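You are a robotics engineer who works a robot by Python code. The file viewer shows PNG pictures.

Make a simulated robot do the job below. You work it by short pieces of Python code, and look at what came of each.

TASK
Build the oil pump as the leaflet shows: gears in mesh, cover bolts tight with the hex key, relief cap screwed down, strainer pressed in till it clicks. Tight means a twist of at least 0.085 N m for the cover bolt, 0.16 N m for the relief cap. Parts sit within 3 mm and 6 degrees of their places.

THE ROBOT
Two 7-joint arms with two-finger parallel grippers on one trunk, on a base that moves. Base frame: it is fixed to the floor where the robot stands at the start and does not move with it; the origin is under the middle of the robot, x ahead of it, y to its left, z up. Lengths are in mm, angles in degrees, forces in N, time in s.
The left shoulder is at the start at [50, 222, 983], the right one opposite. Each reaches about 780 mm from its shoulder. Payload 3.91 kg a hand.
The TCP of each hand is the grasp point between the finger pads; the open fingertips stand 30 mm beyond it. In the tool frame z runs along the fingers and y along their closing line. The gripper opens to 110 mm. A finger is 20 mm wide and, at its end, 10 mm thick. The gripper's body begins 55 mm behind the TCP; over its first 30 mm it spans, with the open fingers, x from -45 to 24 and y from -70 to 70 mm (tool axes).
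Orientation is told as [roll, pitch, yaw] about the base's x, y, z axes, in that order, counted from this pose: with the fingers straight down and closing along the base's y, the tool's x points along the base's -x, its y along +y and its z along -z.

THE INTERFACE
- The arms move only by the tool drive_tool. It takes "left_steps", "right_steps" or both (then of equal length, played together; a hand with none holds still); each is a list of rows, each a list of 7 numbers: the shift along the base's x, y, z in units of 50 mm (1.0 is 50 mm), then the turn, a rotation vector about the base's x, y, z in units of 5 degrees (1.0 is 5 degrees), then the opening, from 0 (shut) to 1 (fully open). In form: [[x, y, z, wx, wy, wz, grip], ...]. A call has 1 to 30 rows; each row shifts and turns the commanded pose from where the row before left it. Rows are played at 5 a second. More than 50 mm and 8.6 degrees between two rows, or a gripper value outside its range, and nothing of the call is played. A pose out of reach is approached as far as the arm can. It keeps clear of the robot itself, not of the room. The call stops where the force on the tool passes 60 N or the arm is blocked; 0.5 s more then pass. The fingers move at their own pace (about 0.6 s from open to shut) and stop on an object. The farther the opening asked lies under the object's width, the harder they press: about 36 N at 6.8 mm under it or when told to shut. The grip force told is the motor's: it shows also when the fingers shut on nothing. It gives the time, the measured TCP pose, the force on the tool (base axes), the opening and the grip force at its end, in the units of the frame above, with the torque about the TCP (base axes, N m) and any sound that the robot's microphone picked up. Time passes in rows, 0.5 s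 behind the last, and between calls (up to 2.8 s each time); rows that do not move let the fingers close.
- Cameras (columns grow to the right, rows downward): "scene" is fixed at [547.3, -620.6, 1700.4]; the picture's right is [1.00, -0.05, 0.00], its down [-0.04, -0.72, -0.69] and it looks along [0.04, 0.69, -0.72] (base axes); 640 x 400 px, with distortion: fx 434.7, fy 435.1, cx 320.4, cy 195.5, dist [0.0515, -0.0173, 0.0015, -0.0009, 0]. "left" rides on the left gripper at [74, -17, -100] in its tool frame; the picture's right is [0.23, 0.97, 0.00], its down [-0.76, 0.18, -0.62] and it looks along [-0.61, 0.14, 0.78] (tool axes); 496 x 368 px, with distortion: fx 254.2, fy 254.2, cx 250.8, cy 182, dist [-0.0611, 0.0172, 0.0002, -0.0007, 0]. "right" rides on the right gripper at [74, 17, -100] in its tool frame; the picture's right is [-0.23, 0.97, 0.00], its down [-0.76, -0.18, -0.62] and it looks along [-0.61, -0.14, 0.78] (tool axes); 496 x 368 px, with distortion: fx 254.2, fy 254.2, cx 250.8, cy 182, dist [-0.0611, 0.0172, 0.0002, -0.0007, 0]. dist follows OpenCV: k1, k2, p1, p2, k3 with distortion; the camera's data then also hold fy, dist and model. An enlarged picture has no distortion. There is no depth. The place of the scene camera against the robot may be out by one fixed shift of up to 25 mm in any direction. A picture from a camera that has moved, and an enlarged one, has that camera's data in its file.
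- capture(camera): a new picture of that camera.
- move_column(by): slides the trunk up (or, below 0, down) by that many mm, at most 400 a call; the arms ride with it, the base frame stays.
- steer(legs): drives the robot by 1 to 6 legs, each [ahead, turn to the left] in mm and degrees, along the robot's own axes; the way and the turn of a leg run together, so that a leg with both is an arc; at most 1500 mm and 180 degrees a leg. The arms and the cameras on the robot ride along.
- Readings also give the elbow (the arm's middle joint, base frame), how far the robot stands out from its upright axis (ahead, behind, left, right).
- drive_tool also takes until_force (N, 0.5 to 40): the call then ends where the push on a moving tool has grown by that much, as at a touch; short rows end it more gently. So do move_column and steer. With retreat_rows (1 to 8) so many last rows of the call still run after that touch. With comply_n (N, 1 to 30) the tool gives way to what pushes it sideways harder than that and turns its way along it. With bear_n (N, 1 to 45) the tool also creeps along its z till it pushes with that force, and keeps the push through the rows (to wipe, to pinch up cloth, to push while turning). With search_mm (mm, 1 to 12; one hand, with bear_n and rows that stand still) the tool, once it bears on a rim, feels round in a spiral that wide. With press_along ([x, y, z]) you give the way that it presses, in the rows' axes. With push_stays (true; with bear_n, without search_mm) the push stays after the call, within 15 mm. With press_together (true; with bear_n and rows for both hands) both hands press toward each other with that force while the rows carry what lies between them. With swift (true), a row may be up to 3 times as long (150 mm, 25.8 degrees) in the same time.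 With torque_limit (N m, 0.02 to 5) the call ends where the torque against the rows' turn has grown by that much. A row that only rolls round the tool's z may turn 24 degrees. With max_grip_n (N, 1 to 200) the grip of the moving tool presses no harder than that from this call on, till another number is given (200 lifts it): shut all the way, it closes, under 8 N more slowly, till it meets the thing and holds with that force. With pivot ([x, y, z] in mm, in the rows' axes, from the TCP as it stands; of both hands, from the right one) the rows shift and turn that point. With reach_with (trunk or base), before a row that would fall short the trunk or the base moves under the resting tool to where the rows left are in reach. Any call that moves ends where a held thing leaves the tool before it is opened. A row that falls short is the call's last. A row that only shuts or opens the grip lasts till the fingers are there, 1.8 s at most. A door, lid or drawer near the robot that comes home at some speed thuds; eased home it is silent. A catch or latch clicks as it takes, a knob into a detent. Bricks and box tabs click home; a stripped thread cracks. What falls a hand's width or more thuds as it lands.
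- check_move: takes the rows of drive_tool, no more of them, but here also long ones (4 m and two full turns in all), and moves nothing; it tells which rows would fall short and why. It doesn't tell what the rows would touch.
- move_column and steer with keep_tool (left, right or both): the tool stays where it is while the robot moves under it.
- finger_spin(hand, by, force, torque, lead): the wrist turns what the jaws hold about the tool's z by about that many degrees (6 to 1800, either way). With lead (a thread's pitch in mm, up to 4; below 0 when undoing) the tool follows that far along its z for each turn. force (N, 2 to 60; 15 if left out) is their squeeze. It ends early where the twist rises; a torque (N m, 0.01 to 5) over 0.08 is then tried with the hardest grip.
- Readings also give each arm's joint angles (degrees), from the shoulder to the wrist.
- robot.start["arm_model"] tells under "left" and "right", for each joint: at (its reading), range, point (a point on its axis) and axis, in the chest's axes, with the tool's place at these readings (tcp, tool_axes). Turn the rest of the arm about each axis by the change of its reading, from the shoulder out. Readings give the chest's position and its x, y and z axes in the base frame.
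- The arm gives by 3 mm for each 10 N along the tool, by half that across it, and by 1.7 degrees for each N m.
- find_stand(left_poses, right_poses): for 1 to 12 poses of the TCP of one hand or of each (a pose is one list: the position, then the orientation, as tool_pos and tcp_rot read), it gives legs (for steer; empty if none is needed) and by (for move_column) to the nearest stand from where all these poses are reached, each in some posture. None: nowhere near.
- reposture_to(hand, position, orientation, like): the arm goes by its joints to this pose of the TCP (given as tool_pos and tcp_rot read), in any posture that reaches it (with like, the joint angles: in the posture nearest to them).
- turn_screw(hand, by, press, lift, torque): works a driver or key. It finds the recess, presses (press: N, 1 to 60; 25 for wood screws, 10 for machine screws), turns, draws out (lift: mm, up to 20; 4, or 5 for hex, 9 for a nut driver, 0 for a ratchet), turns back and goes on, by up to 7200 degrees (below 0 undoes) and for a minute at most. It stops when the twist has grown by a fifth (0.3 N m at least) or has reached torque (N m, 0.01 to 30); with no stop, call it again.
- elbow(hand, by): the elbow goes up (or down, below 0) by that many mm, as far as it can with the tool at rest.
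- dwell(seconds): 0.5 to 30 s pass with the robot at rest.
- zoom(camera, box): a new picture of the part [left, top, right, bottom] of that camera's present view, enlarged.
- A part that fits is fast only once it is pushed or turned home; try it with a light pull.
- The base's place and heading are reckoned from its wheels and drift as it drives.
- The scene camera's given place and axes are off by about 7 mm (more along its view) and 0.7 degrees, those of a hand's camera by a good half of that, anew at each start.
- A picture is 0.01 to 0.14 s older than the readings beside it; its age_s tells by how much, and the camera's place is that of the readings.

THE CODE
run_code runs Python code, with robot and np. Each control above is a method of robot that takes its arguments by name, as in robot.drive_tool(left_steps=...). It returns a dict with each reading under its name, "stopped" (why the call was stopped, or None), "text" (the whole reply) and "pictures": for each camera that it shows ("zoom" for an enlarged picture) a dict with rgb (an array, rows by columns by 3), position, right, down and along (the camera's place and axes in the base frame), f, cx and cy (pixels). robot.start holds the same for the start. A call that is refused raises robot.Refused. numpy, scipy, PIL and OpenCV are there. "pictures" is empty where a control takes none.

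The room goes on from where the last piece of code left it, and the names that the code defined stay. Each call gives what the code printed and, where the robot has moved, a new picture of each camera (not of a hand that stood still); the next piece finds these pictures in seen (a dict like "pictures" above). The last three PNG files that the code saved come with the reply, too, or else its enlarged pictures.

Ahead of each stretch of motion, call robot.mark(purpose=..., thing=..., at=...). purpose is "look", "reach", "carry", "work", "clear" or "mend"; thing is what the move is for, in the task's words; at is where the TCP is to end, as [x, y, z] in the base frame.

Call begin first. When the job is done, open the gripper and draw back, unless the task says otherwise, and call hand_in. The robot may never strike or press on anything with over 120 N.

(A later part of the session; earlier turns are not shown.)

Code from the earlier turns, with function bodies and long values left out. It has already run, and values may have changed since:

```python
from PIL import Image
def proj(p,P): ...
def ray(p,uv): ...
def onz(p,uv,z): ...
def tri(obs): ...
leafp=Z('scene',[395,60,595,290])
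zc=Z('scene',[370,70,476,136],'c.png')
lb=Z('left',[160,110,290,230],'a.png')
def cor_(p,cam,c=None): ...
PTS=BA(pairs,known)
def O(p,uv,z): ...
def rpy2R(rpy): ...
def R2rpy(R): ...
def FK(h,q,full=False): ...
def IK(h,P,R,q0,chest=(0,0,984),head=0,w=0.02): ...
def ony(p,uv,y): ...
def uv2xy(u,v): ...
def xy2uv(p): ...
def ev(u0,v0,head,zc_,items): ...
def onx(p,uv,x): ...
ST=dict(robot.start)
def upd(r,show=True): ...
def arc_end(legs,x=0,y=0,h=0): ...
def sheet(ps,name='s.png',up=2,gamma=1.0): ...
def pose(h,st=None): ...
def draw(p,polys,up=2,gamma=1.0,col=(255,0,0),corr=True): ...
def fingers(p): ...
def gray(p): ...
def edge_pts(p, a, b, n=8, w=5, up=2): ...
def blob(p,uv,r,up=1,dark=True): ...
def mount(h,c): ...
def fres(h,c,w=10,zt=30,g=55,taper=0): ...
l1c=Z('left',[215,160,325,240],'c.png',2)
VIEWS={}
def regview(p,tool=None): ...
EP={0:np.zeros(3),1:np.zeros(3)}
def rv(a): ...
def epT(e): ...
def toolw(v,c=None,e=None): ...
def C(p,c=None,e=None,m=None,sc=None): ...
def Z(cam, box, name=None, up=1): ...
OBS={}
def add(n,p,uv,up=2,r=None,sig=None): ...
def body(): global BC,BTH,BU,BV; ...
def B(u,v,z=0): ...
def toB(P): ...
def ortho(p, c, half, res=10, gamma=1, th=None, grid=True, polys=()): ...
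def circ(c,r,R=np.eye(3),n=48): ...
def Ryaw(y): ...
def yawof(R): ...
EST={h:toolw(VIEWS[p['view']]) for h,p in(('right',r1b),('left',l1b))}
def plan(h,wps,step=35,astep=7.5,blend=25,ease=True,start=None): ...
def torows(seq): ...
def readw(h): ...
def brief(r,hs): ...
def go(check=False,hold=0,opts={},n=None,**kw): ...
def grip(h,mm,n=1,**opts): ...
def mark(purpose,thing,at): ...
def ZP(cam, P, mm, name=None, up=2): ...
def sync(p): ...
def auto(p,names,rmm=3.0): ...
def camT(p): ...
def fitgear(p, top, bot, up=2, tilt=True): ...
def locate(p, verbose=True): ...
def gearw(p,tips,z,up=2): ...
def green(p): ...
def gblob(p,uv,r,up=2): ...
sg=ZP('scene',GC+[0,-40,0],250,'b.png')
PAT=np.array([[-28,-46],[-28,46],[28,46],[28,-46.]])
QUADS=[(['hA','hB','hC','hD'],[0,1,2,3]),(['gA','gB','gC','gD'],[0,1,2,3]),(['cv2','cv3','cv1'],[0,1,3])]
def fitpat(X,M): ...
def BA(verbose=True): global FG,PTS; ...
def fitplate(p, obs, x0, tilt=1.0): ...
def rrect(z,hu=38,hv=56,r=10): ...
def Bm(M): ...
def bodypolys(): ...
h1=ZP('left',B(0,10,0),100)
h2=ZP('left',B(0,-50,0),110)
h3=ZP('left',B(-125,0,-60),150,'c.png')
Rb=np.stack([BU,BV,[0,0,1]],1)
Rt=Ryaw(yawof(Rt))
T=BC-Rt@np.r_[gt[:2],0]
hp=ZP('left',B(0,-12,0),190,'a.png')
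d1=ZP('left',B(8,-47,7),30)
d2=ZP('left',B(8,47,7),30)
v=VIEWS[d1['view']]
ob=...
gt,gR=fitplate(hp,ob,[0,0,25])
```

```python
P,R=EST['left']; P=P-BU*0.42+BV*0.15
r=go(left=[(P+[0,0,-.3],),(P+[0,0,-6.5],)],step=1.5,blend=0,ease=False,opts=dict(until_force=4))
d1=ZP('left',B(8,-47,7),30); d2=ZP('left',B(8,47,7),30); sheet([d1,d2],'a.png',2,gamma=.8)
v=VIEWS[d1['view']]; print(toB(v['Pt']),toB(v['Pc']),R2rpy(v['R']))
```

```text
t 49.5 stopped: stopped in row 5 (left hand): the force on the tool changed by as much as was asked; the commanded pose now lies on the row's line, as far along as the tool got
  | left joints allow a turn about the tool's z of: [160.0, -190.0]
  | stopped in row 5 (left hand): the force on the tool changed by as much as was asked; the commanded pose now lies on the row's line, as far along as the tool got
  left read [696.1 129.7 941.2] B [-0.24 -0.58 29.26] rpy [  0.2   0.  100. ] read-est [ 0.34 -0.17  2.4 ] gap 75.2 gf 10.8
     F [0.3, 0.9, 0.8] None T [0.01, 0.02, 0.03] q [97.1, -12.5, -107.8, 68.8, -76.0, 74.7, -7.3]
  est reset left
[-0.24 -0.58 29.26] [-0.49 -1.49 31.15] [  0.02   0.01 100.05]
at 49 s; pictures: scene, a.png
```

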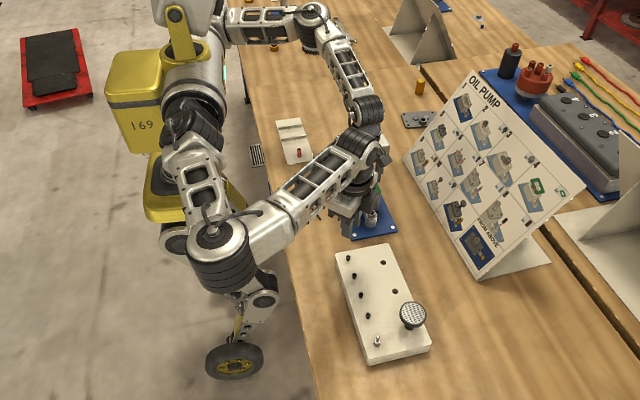

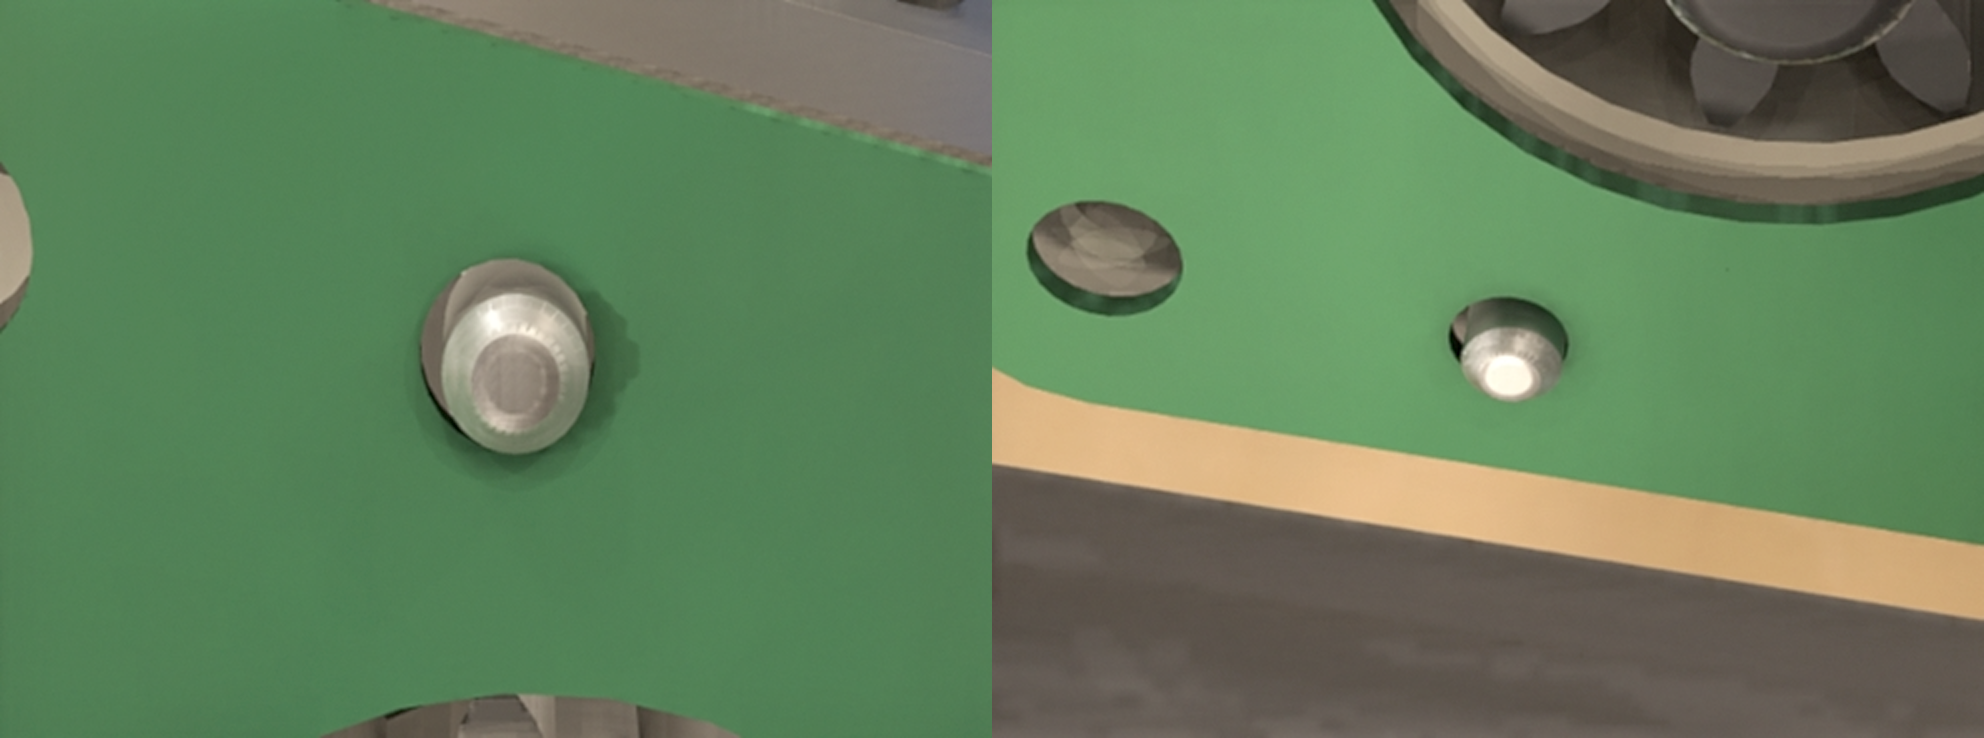

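```python
P,R=EST['left']; P=P+[0,0,1]; EST['left']=(P,R)
mark('clear','gasket',P+[0,0,70])
grip('left',86,max_grip_n=200)
go(left=[(P+[0,0,40],None,96),(B(10,30,110),None,104)],blend=20)
hp=ZP('left',B(0,0,0),190,'a.png')
```

```text
t 50.0 stopped: None
  | left joints allow a turn about the tool's z of: [160.0, -190.0]
  left read [696.1 129.7 941.2] B [-0.24 -0.58 29.26] rpy [  0.2   0.  100. ] read-est [ 0.  0. -1.] gap 86.0 gf 0.1
     F [1.2, -0.9, 0.4] [0.23, 0.2, -0.23] T [0.04, -0.04, 0.02] q [97.1, -12.5, -107.8, 68.8, -76.0, 74.7, -7.3]
t 51.7 stopped: None
  | left joints allow a turn about the tool's z of: [160.0, -200.0]
  left read [ 698.7  161.2 1022.5] B [  7.82  29.98 110.56] rpy [ -0.2   0.4 100. ] read-est [-2.14 -0.4   0.56] gap 104.3 gf 0.2
     F [-0.3, -0.5, -0.6] None T [0.0, 0.01, 0.03] q [105.3, -5.2, -101.9, 75.0, -71.8, 81.3, -8.3]
at 52 s; pictures: scene, left, a.png
```

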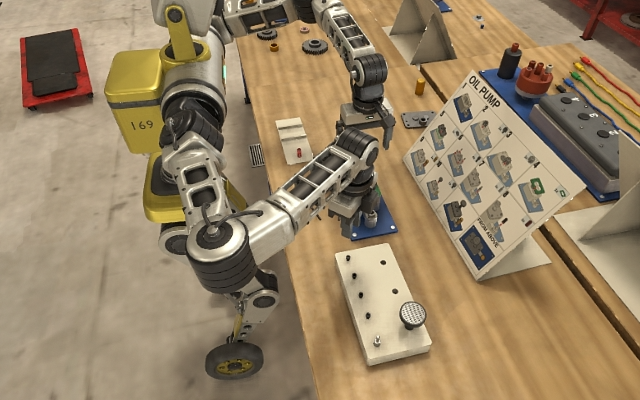

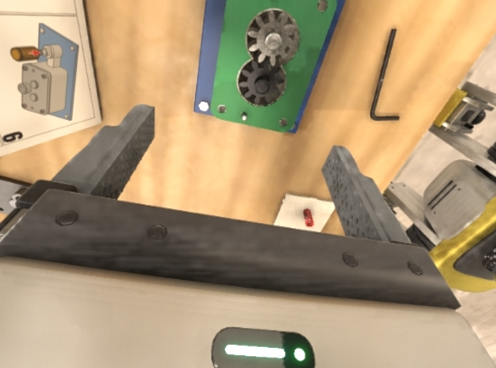

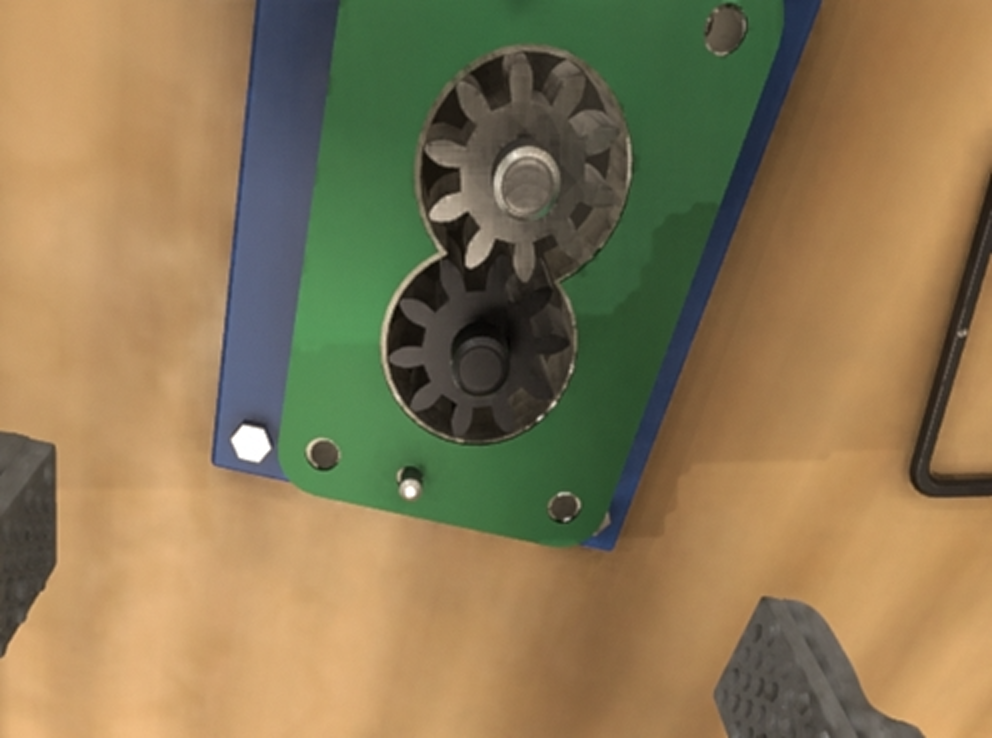

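```python
k1=ZP('left',B(-125,0,-60),150,'a.png'); sp1=Z('left',[270,185,350,245],'b.png',2)
auto(hp,['hB','hC'],2.9); add('pbC',hp,(251,442)); add('dP',hp,(410,491)); locate(hp)
CV,CTH,_=fitpat(np.array([PTS[n] for n in('cv2','cv3','cv1')]),PAT[[0,1,3]]); print(CV,CTH)
for hd in(-16,-20,-24):
    q,e=IK('left',CV+[0,0,24],Ryaw(CTH+90),np.array(ST['left_joint angles']),[276,219.5,1172.7],hd); print(hd,q,e)
mark('reach','cover',EST['left'][0])
r=upd(robot.steer(legs=[[0,-26]],keep_tool='both'))
EPOCH=2; EP[2]=np.zeros(3)
```

```text
hB shift px [4.03 5.03]
hC shift px [2.23 4.39]
located B [ 10.03  28.94 108.42] rpy [ -0.23   0.2  100.18] vs est [ 0.21 -1.04 -1.58] c [ 1.54 -0.4  -2.42  0.02 -0.03  0.04] res 3.2795414210322504
[930.55 455.38 857.77] -87.85127436284323
-16 [  79.31   41.77  -91.03   45.43  -89.97   78.6  -158.12] 0.002559986576021328
-20 [  78.39   50.12  -90.32   52.55  -90.31   78.14 -155.36] 0.002085068861514675
-24 [  77.46   57.92  -90.09   58.33  -90.05   77.39 -153.42] 0.0020382622709383077
time: 56.3
left_tool_pos: [701.4, 166.9, 1021.4]
left_tcp_rot: [-0.3, 0.3, 101.0]
left_wrist_force: [-0.1, -0.1, 0.2]
left_torque: [0.01, 0.01, 0.03]
left_finger_gap: 104.3
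left_grasp_force: 0.0
left_joint angles: [111.1, 29.7, -108.8, 104.3, -74.3, 77.9, 10.6]
left_elbow: [679.1, 453.4, 1265.0]
right_tool_pos: [647.6, -76.3, 1019.1]
right_tcp_rot: [-0.3, 0.0, -34.0]
right_wrist_force: [0.1, 0.3, -0.2]
right_torque: [0.0, 0.0, 0.0]
right_finger_gap: 25.1
right_grasp_force: 0.0
right_joint angles: [110.5, 37.0, -110.3, 99.9, -75.1, 80.3, -107.0]
right_elbow: [414.1, -240.0, 1254.9]
trunk travel left (down, up): [-416.0, 66.0]
robot x, y, heading: [275.2, 220.0, -19.7]
stands out: [497.0, 293.0, 418.0, 455.0]
chest position: [274.0, 220.5, 1175.6]
chest axes: [[0.9416, -0.3369, 0.0001], [0.3369, 0.9416, -0.0001], [0.0, 0.0001, 1.0]]
at 56 s; pictures: scene, right, left, a.png, b.png
```

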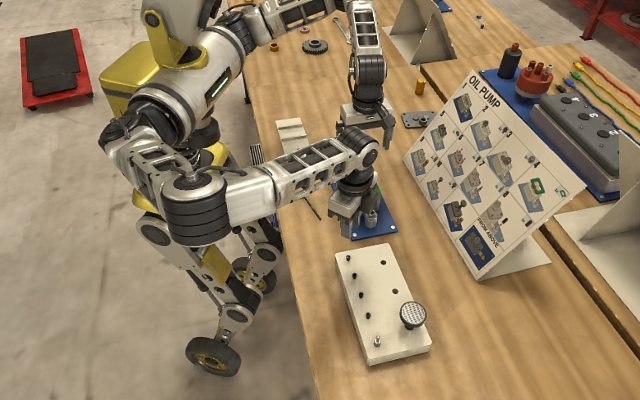

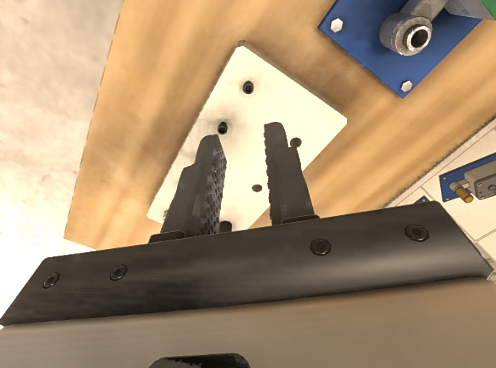

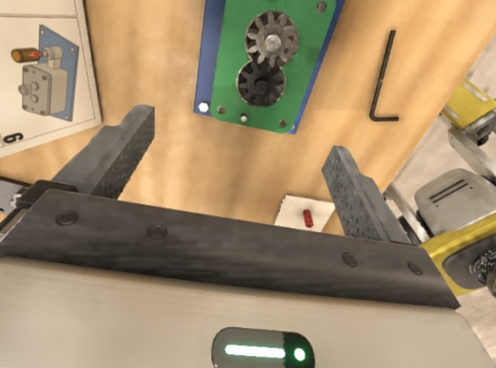

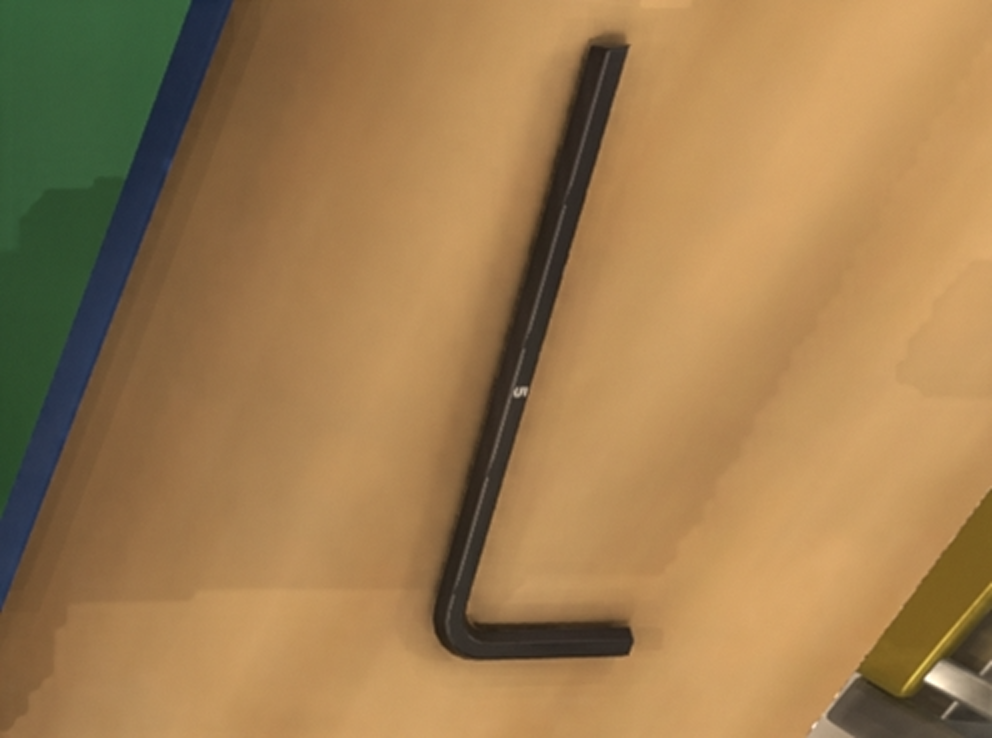

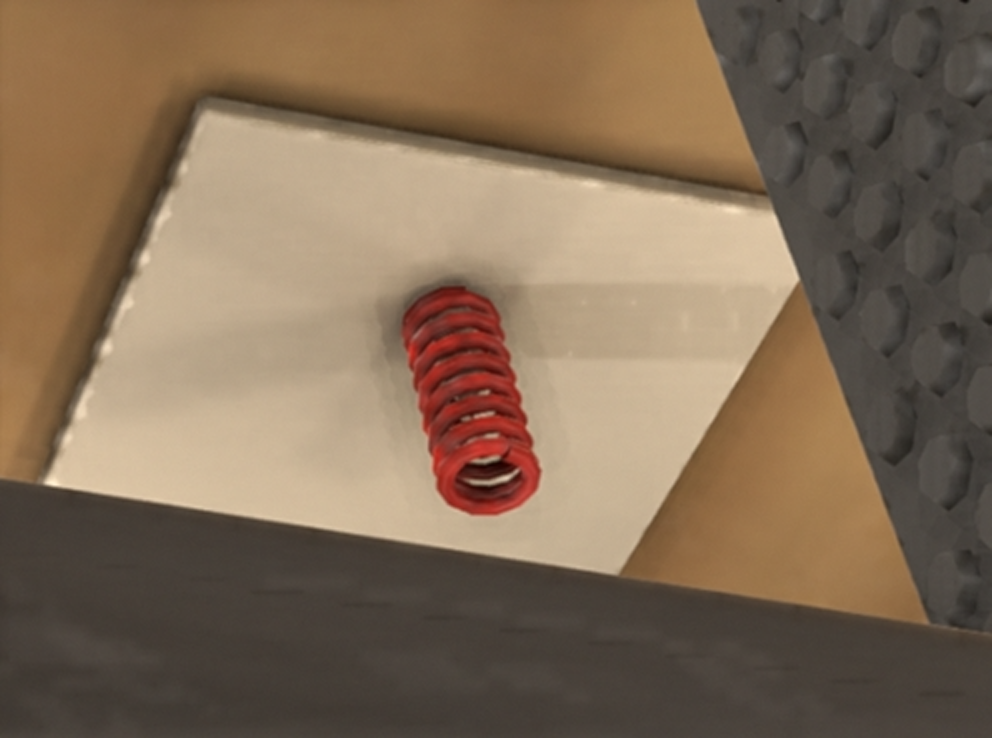

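```python
for n in('hB','hC'): OBS[n]=[o for o in OBS[n] if o[0] is not hp]
add('k5',k1,(520,392)); add('k5',h3,(517,391)); add('k5',lb,(276.5,109.5),1); add('spr',sp1,(489,482)); add('spr',sg,(738,547)); add('dP',h1,(358,678)); add('pbC',h3 if False else hp,(251,442)); OBS['pbC'].pop()
e1=Z('right',[305,0,455,111]); e2=Z('right',[185,65,305,155]); sheet([e1,e2],'a.png')
e3=Z('left',[185,25,335,136]); e4=Z('left',[330,20,450,130]); sheet([e3,e4],'b.png')
```

```text
at 56 s; pictures: a.png, b.png
```

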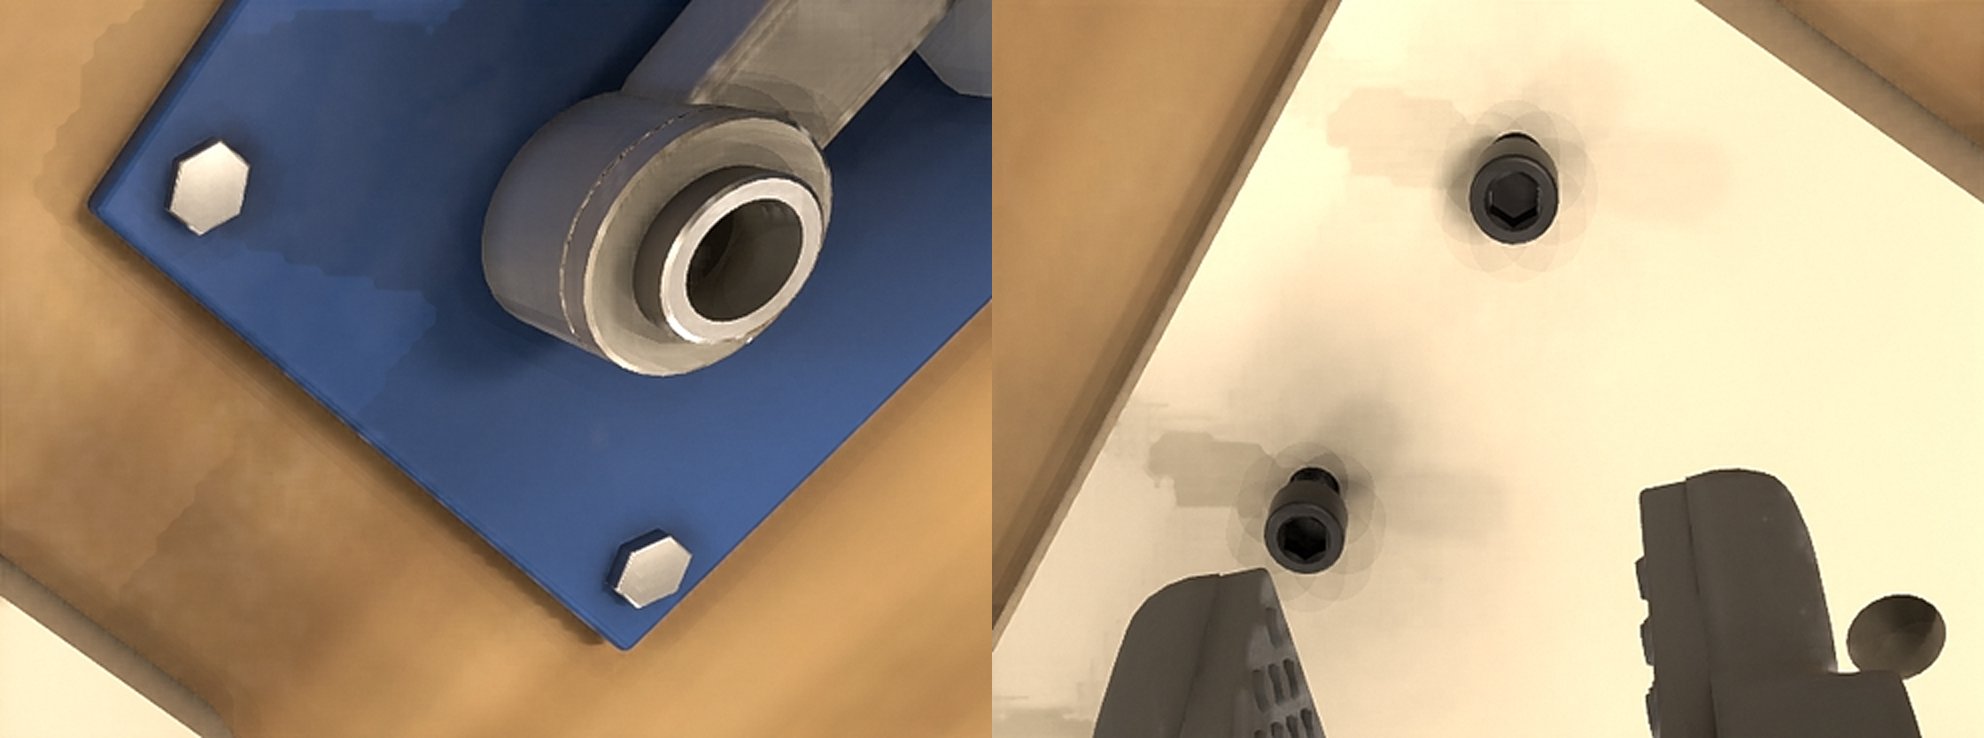

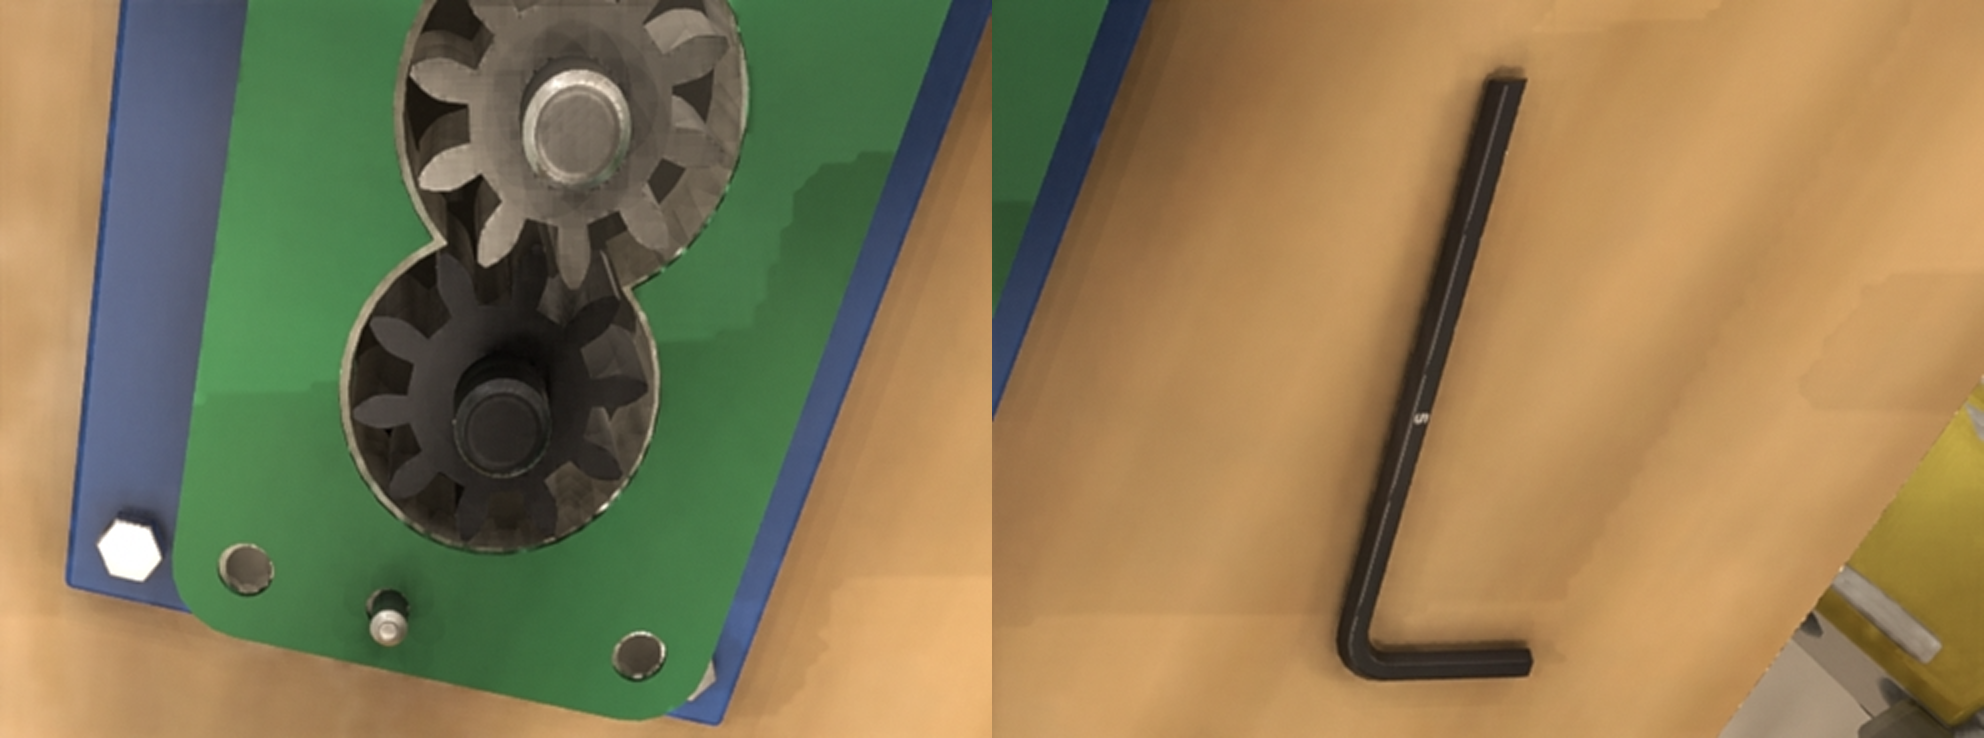

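```python
add('pbA',e1,(211,188)); add('pbD',e1,(654,572)); add('rel',e1,(745,260)); add('b1',e2,(1514-992,203)); add('b2',e2,(1304-992,538))
add('pbC',e3,(129,550)); add('dP',e3,(388,629)); add('hC',e3,(249,568)); add('hB',e3,(639,655)); add('k5',e4,(1421-992,418))
EP[2]=np.array([-4.,-6,-.8])
BA(False); body(); sync(e1); sync(e3)
for h in EST: print(h,toB(EST[h][0]),R2rpy(EST[h][1]))
print([ (k[-1],VIEWS[k]['c']) for k in (e1['view'],e3['view'],k1['view'])],toB(PTS['k5']),toB(PTS['spr']))
a=O(leafp,(342,380),850); b=O(leafp,(216,172),850); print(toB(a),toB(b))
for z in(1000,1050,1100): print(z,toB(O(leafp,(335,17),z)),toB(O(leafp,(528,219),z)))
CV,CTH,_=fitpat(np.array([PTS[n] for n in('cv2','cv3','cv1')]),PAT[[0,1,3]]); print(CV,CTH,toB(CV))
```

```text
cost 39.7 n 263 scene [  4.26  19.8  -12.85  -0.68   0.11   0.6 ] 
mnt {'right': array([-2.05,  2.89,  0.68,  0.06,  0.01, -0.57]), 'left': array([-0.11,  2.8 , -3.65, -0.23, -0.04, -0.15])} fg [ 9.69 30.01 55.73] ep {0: array([ 5.42, -7.61, -0.27]), 1: array([0., 0., 0.]), 2: array([-1.6 , -7.46, -1.01])}
body [696.06 130.38 912.14] 10.073087704566618 55.99211011057142 91.97337752883966
right [ -90.4  -200.67  107.31] [ -0.17  -0.06 -35.08]
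left [  9.46  28.08 110.13] [-0.22  0.34 99.91]
[(19, array([-0.21, -0.14,  0.19, -0.01,  0.  , -0.01])), (20, array([ 0.21,  0.12,  0.13,  0.01, -0.  ,  0.02])), (18, array([ 0.8 , -0.24, -0.35, -0.  , -0.02, -0.01]))] [-128.83   -0.55  -56.31] [-119.88  198.59  -29.31]
[ 181.69 -299.78  -62.14] [168.4  118.01 -62.14]
1000 [432.87 292.16  87.86] [ 444.96 -214.8    87.86]
1050 [381.73 218.22 137.86] [ 392.95 -252.31  137.86]
1100 [330.59 144.28 187.86] [ 340.94 -289.83  187.86]
[930.29 455.44 857.94] -87.83805347103474 [287.47 279.09 -54.2 ]
at 56 s; pictures: none, as the robot has not moved
```

```python
wl=[(B(150,240,100),40,104),(CV+[0,0,76],CTH+90,104)]
go(left=wl,blend=70,check=True)
mark('reach','cover',CV+[0,0,76]); go(left=wl,blend=70)
cp=ZP('left',CV,190,'a.png'); sc2=ZP('scene',CV+[10,70,10],260,'b.png')
```

```text
15 rows: every row is in reach
t 59.7 stopped: None
  | left joints allow a turn about the tool's z of: [10.0, -330.0]
  left read [931.38 455.65 933.4 ] B [288.59 279.11  21.26] rpy [-0.3   0.3   2.29] read-est [ 1.09  0.21 -0.54] gap 104.3 gf 0.0
     F [0.0, 0.5, -0.4] None T [0.01, -0.04, 0.05] q [94.7, 52.1, -111.0, 56.4, -77.4, 77.5, -154.8]
at 60 s; pictures: scene, left, a.png, b.png
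```

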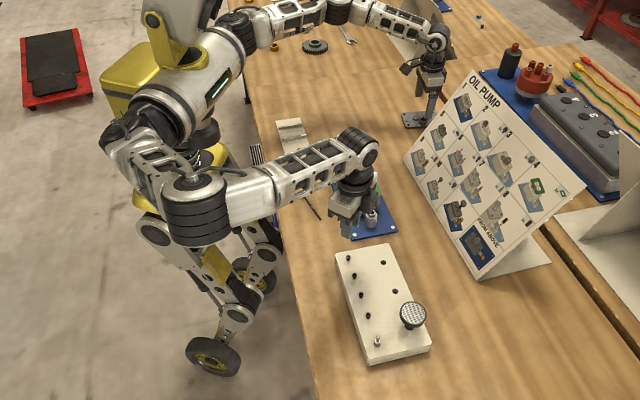

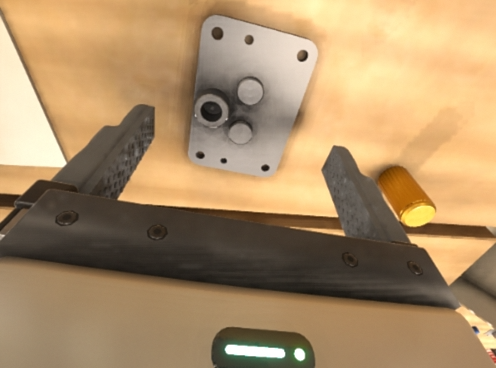

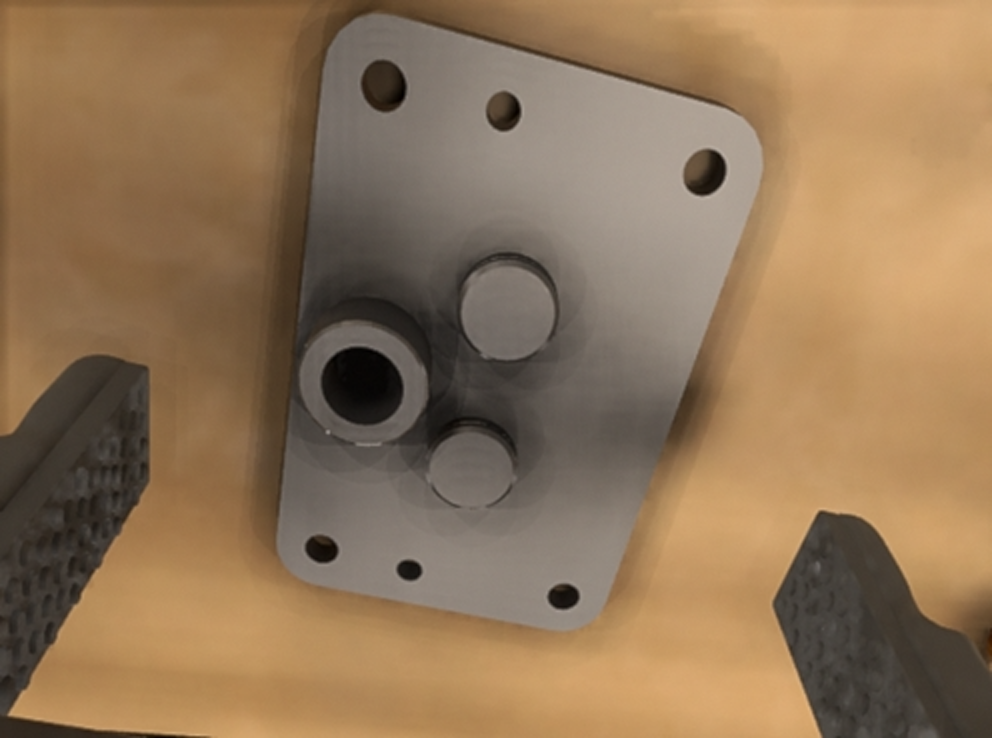

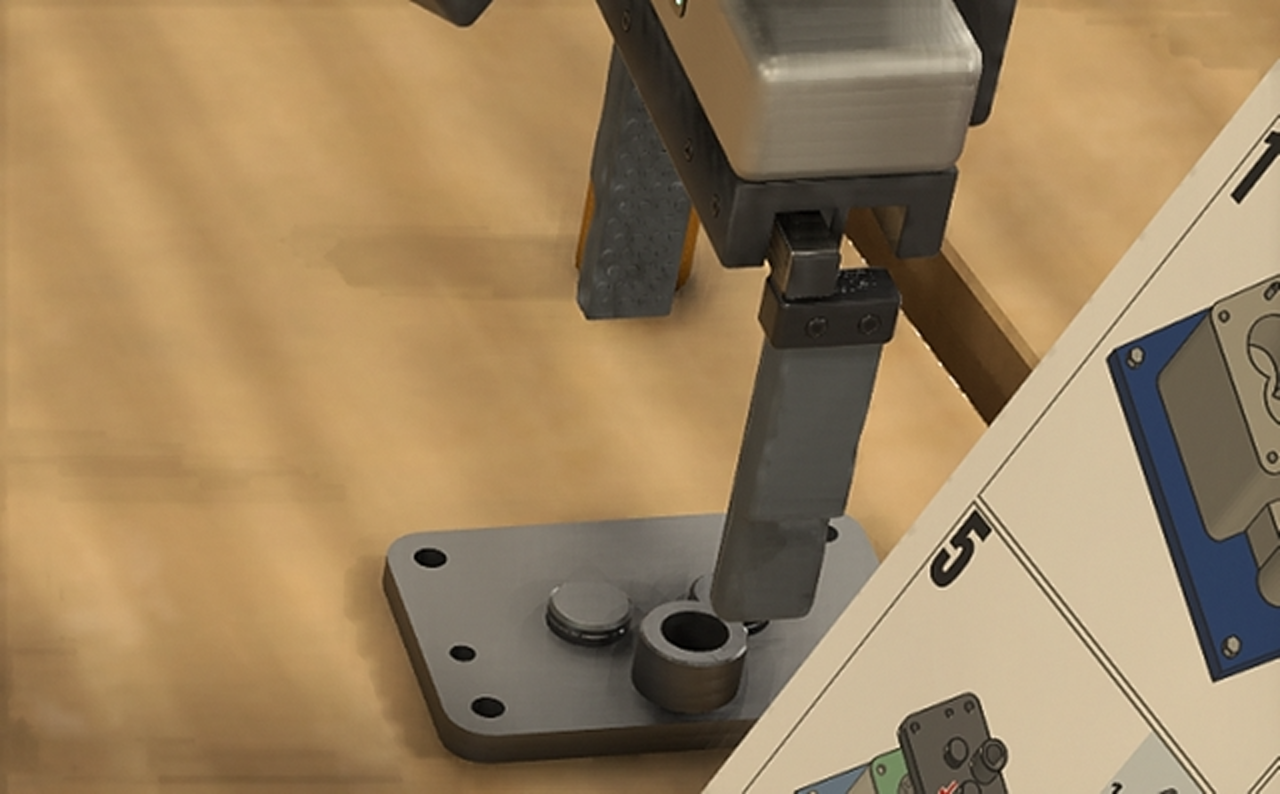

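```python
capz=Z('left',[365,155,465,235],'b.png',2)
add('cv1',cp,(384,85),sig=.6);add('cv2',cp,(704.5,172),sig=.6);add('cv3',cp,(563.5,596.5),sig=.6);add('cv4',cp,(322,548),sig=.6);add('cv4',l1c,(157,420),2,13);add('cvboss',cp,(362,385),sig=.7)
QUADS[2]=(['cv2','cv3','cv4','cv1'],[0,1,2,3])
BA(False); body(); sync(cp)
CV,CTH,_=fitpat(np.array([PTS[n] for n in('cv2','cv3','cv4','cv1')]),PAT); print(CV,CTH,EST['left'][0],VIEWS[cp['view']]['c'])
d=PTS['cvboss']-CV; BOSS=np.r_[rv([0,0,-CTH])@d]; print('boss',BOSS)
mark('reach','cover',CV+[0,0,24]); go(left=[(CV+[0,0,48],CTH+90,94),(CV+[0,0,24.3],CTH+90,90)],step=16,blend=8)
grip('left',0)
hp=ZP('left',CV,190,'a.png')
```

```text
cost 41.7 n 275 scene [  3.64  19.89 -12.88  -0.67   0.15   0.6 ] 
mnt {'right': array([-1.99,  2.96,  0.62,  0.06, -0.  , -0.54]), 'left': array([ 0.04,  2.87, -3.64, -0.22, -0.07, -0.12])} fg [ 9.66 30.01 55.75] ep {0: array([ 5.3 , -7.44, -0.27]), 1: array([0., 0., 0.]), 2: array([-1.9 , -7.2 , -0.93])}
body [696.04 130.38 912.32] 10.04430842133161 55.98430947069226 91.97071276776792
[930.31 455.1  858.48] -87.85943617427492 [930.25 455.78 933.6 ] [-0.25  0.35 -0.28  0.    0.01  0.  ]
boss [23.56 -0.32 14.32]
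t 60.9 stopped: None
  | left joints allow a turn about the tool's z of: [10.0, -330.0]
  left read [929.58 455.29 881.8 ] B [286.63 279.2  -30.52] rpy [ 0.2  -0.2   1.87] read-est [-0.73  0.19 -0.98] gap 90.5 gf 0.1
     F [-0.4, 0.1, 0.8] None T [-0.01, 0.04, 0.03] q [88.3, 50.5, -110.9, 54.2, -77.8, 71.4, -155.5]
t 61.9 stopped: None
  | left joints allow a turn about the tool's z of: [10.0, -330.0]
  left read [929.68 455.09 882.  ] B [286.69 278.99 -30.32] rpy [ 0.2  -0.3   1.87] read-est [-0.63 -0.01 -0.78] gap 75.7 gf 36.1
     F [-0.5, 0.3, 0.4] [-0.01, 0.23, -0.08] T [0.02, -0.03, -0.01] q [88.3, 50.5, -110.9, 54.2, -77.8, 71.4, -155.5]
at 62 s; pictures: scene, left, b.png, a.png
```

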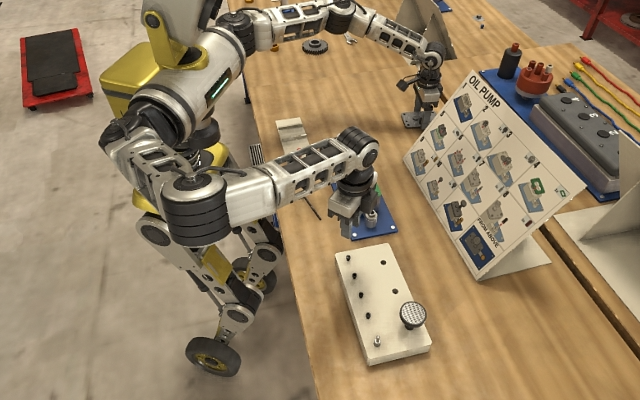

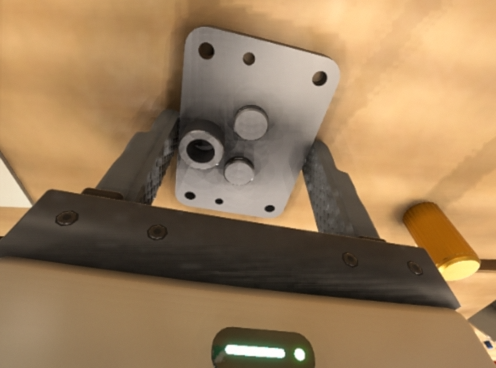

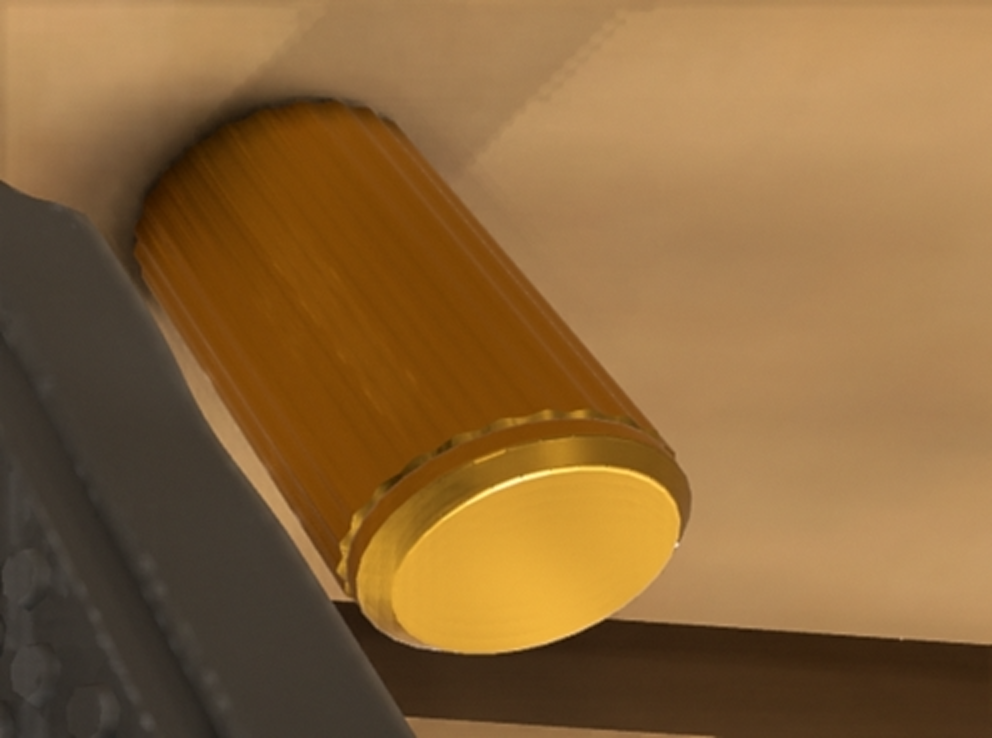

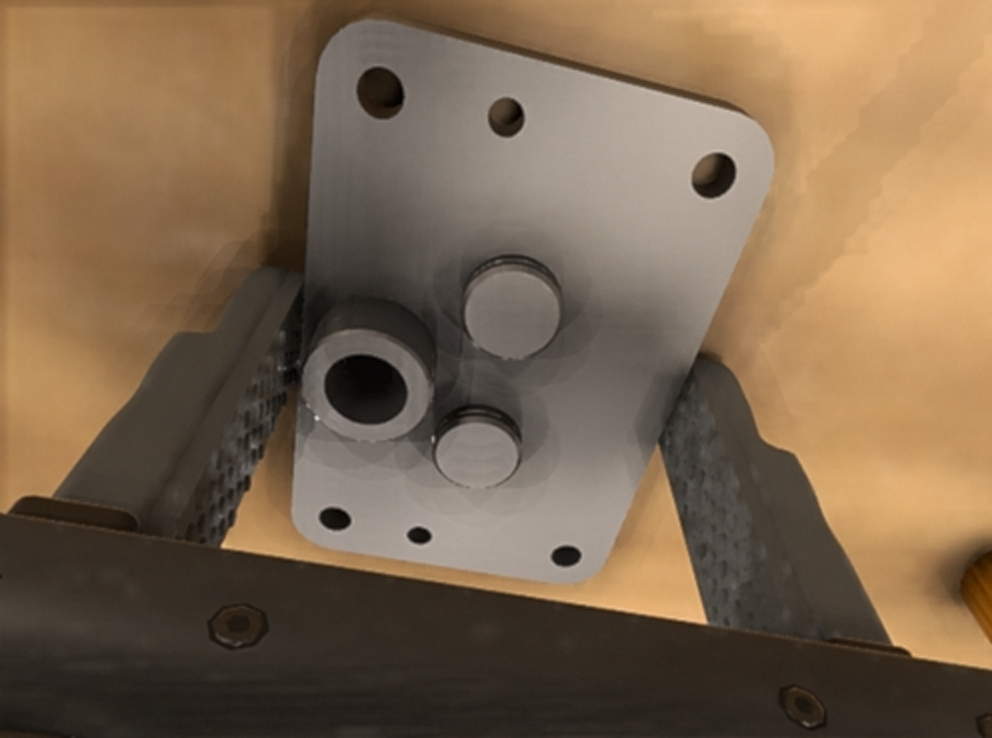

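```python
add('cap',capz,(537,560)); add('cap',zc,(310,63.5),1)
P,R=EST['left']
wl=[(P+[0,0,70],),(B(150,235,95),45),(B(0,20,95),BTH+90),(B(0,0,58),BTH+90)]
go(left=wl,blend=40,step=32,check=True)
mark('carry','cover',B(0,0,34)); go(left=wl,blend=40,step=32)
hp=ZP('left',B(0,-10,20),200,'a.png'); h2=ZP('left',B(0,-56,0),120); h3=ZP('left',PTS['k5'],150)
Image.fromarray(draw(h2,[Bm(rrect(0)),Bm(rrect(1.5)),Bm(rrect(-24)),circ(PTS['rel'],5),circ(PTS['rel'],8)])).save('b.png')
Image.fromarray(draw(h3,[[PTS['k5']]])).save('c.png')
```

```text
18 rows: every row is in reach
t 66.0 stopped: None
  | left joints allow a turn about the tool's z of: [180.0, -180.0]
  left read [694.68 130.26 969.9 ] B [-1.36  0.12 57.58] rpy [ 0.2  -0.3  99.97] read-est [-1.36 -0.12 -0.42] gap 75.7 gf 36.0
     F [-0.5, -0.1, -5.3] None T [0.02, 0.0, 0.02] q [105.0, 23.1, -111.1, 99.7, -78.1, 73.5, 12.8]
at 66 s; pictures: scene, left, a.png, b.png, c.png
```

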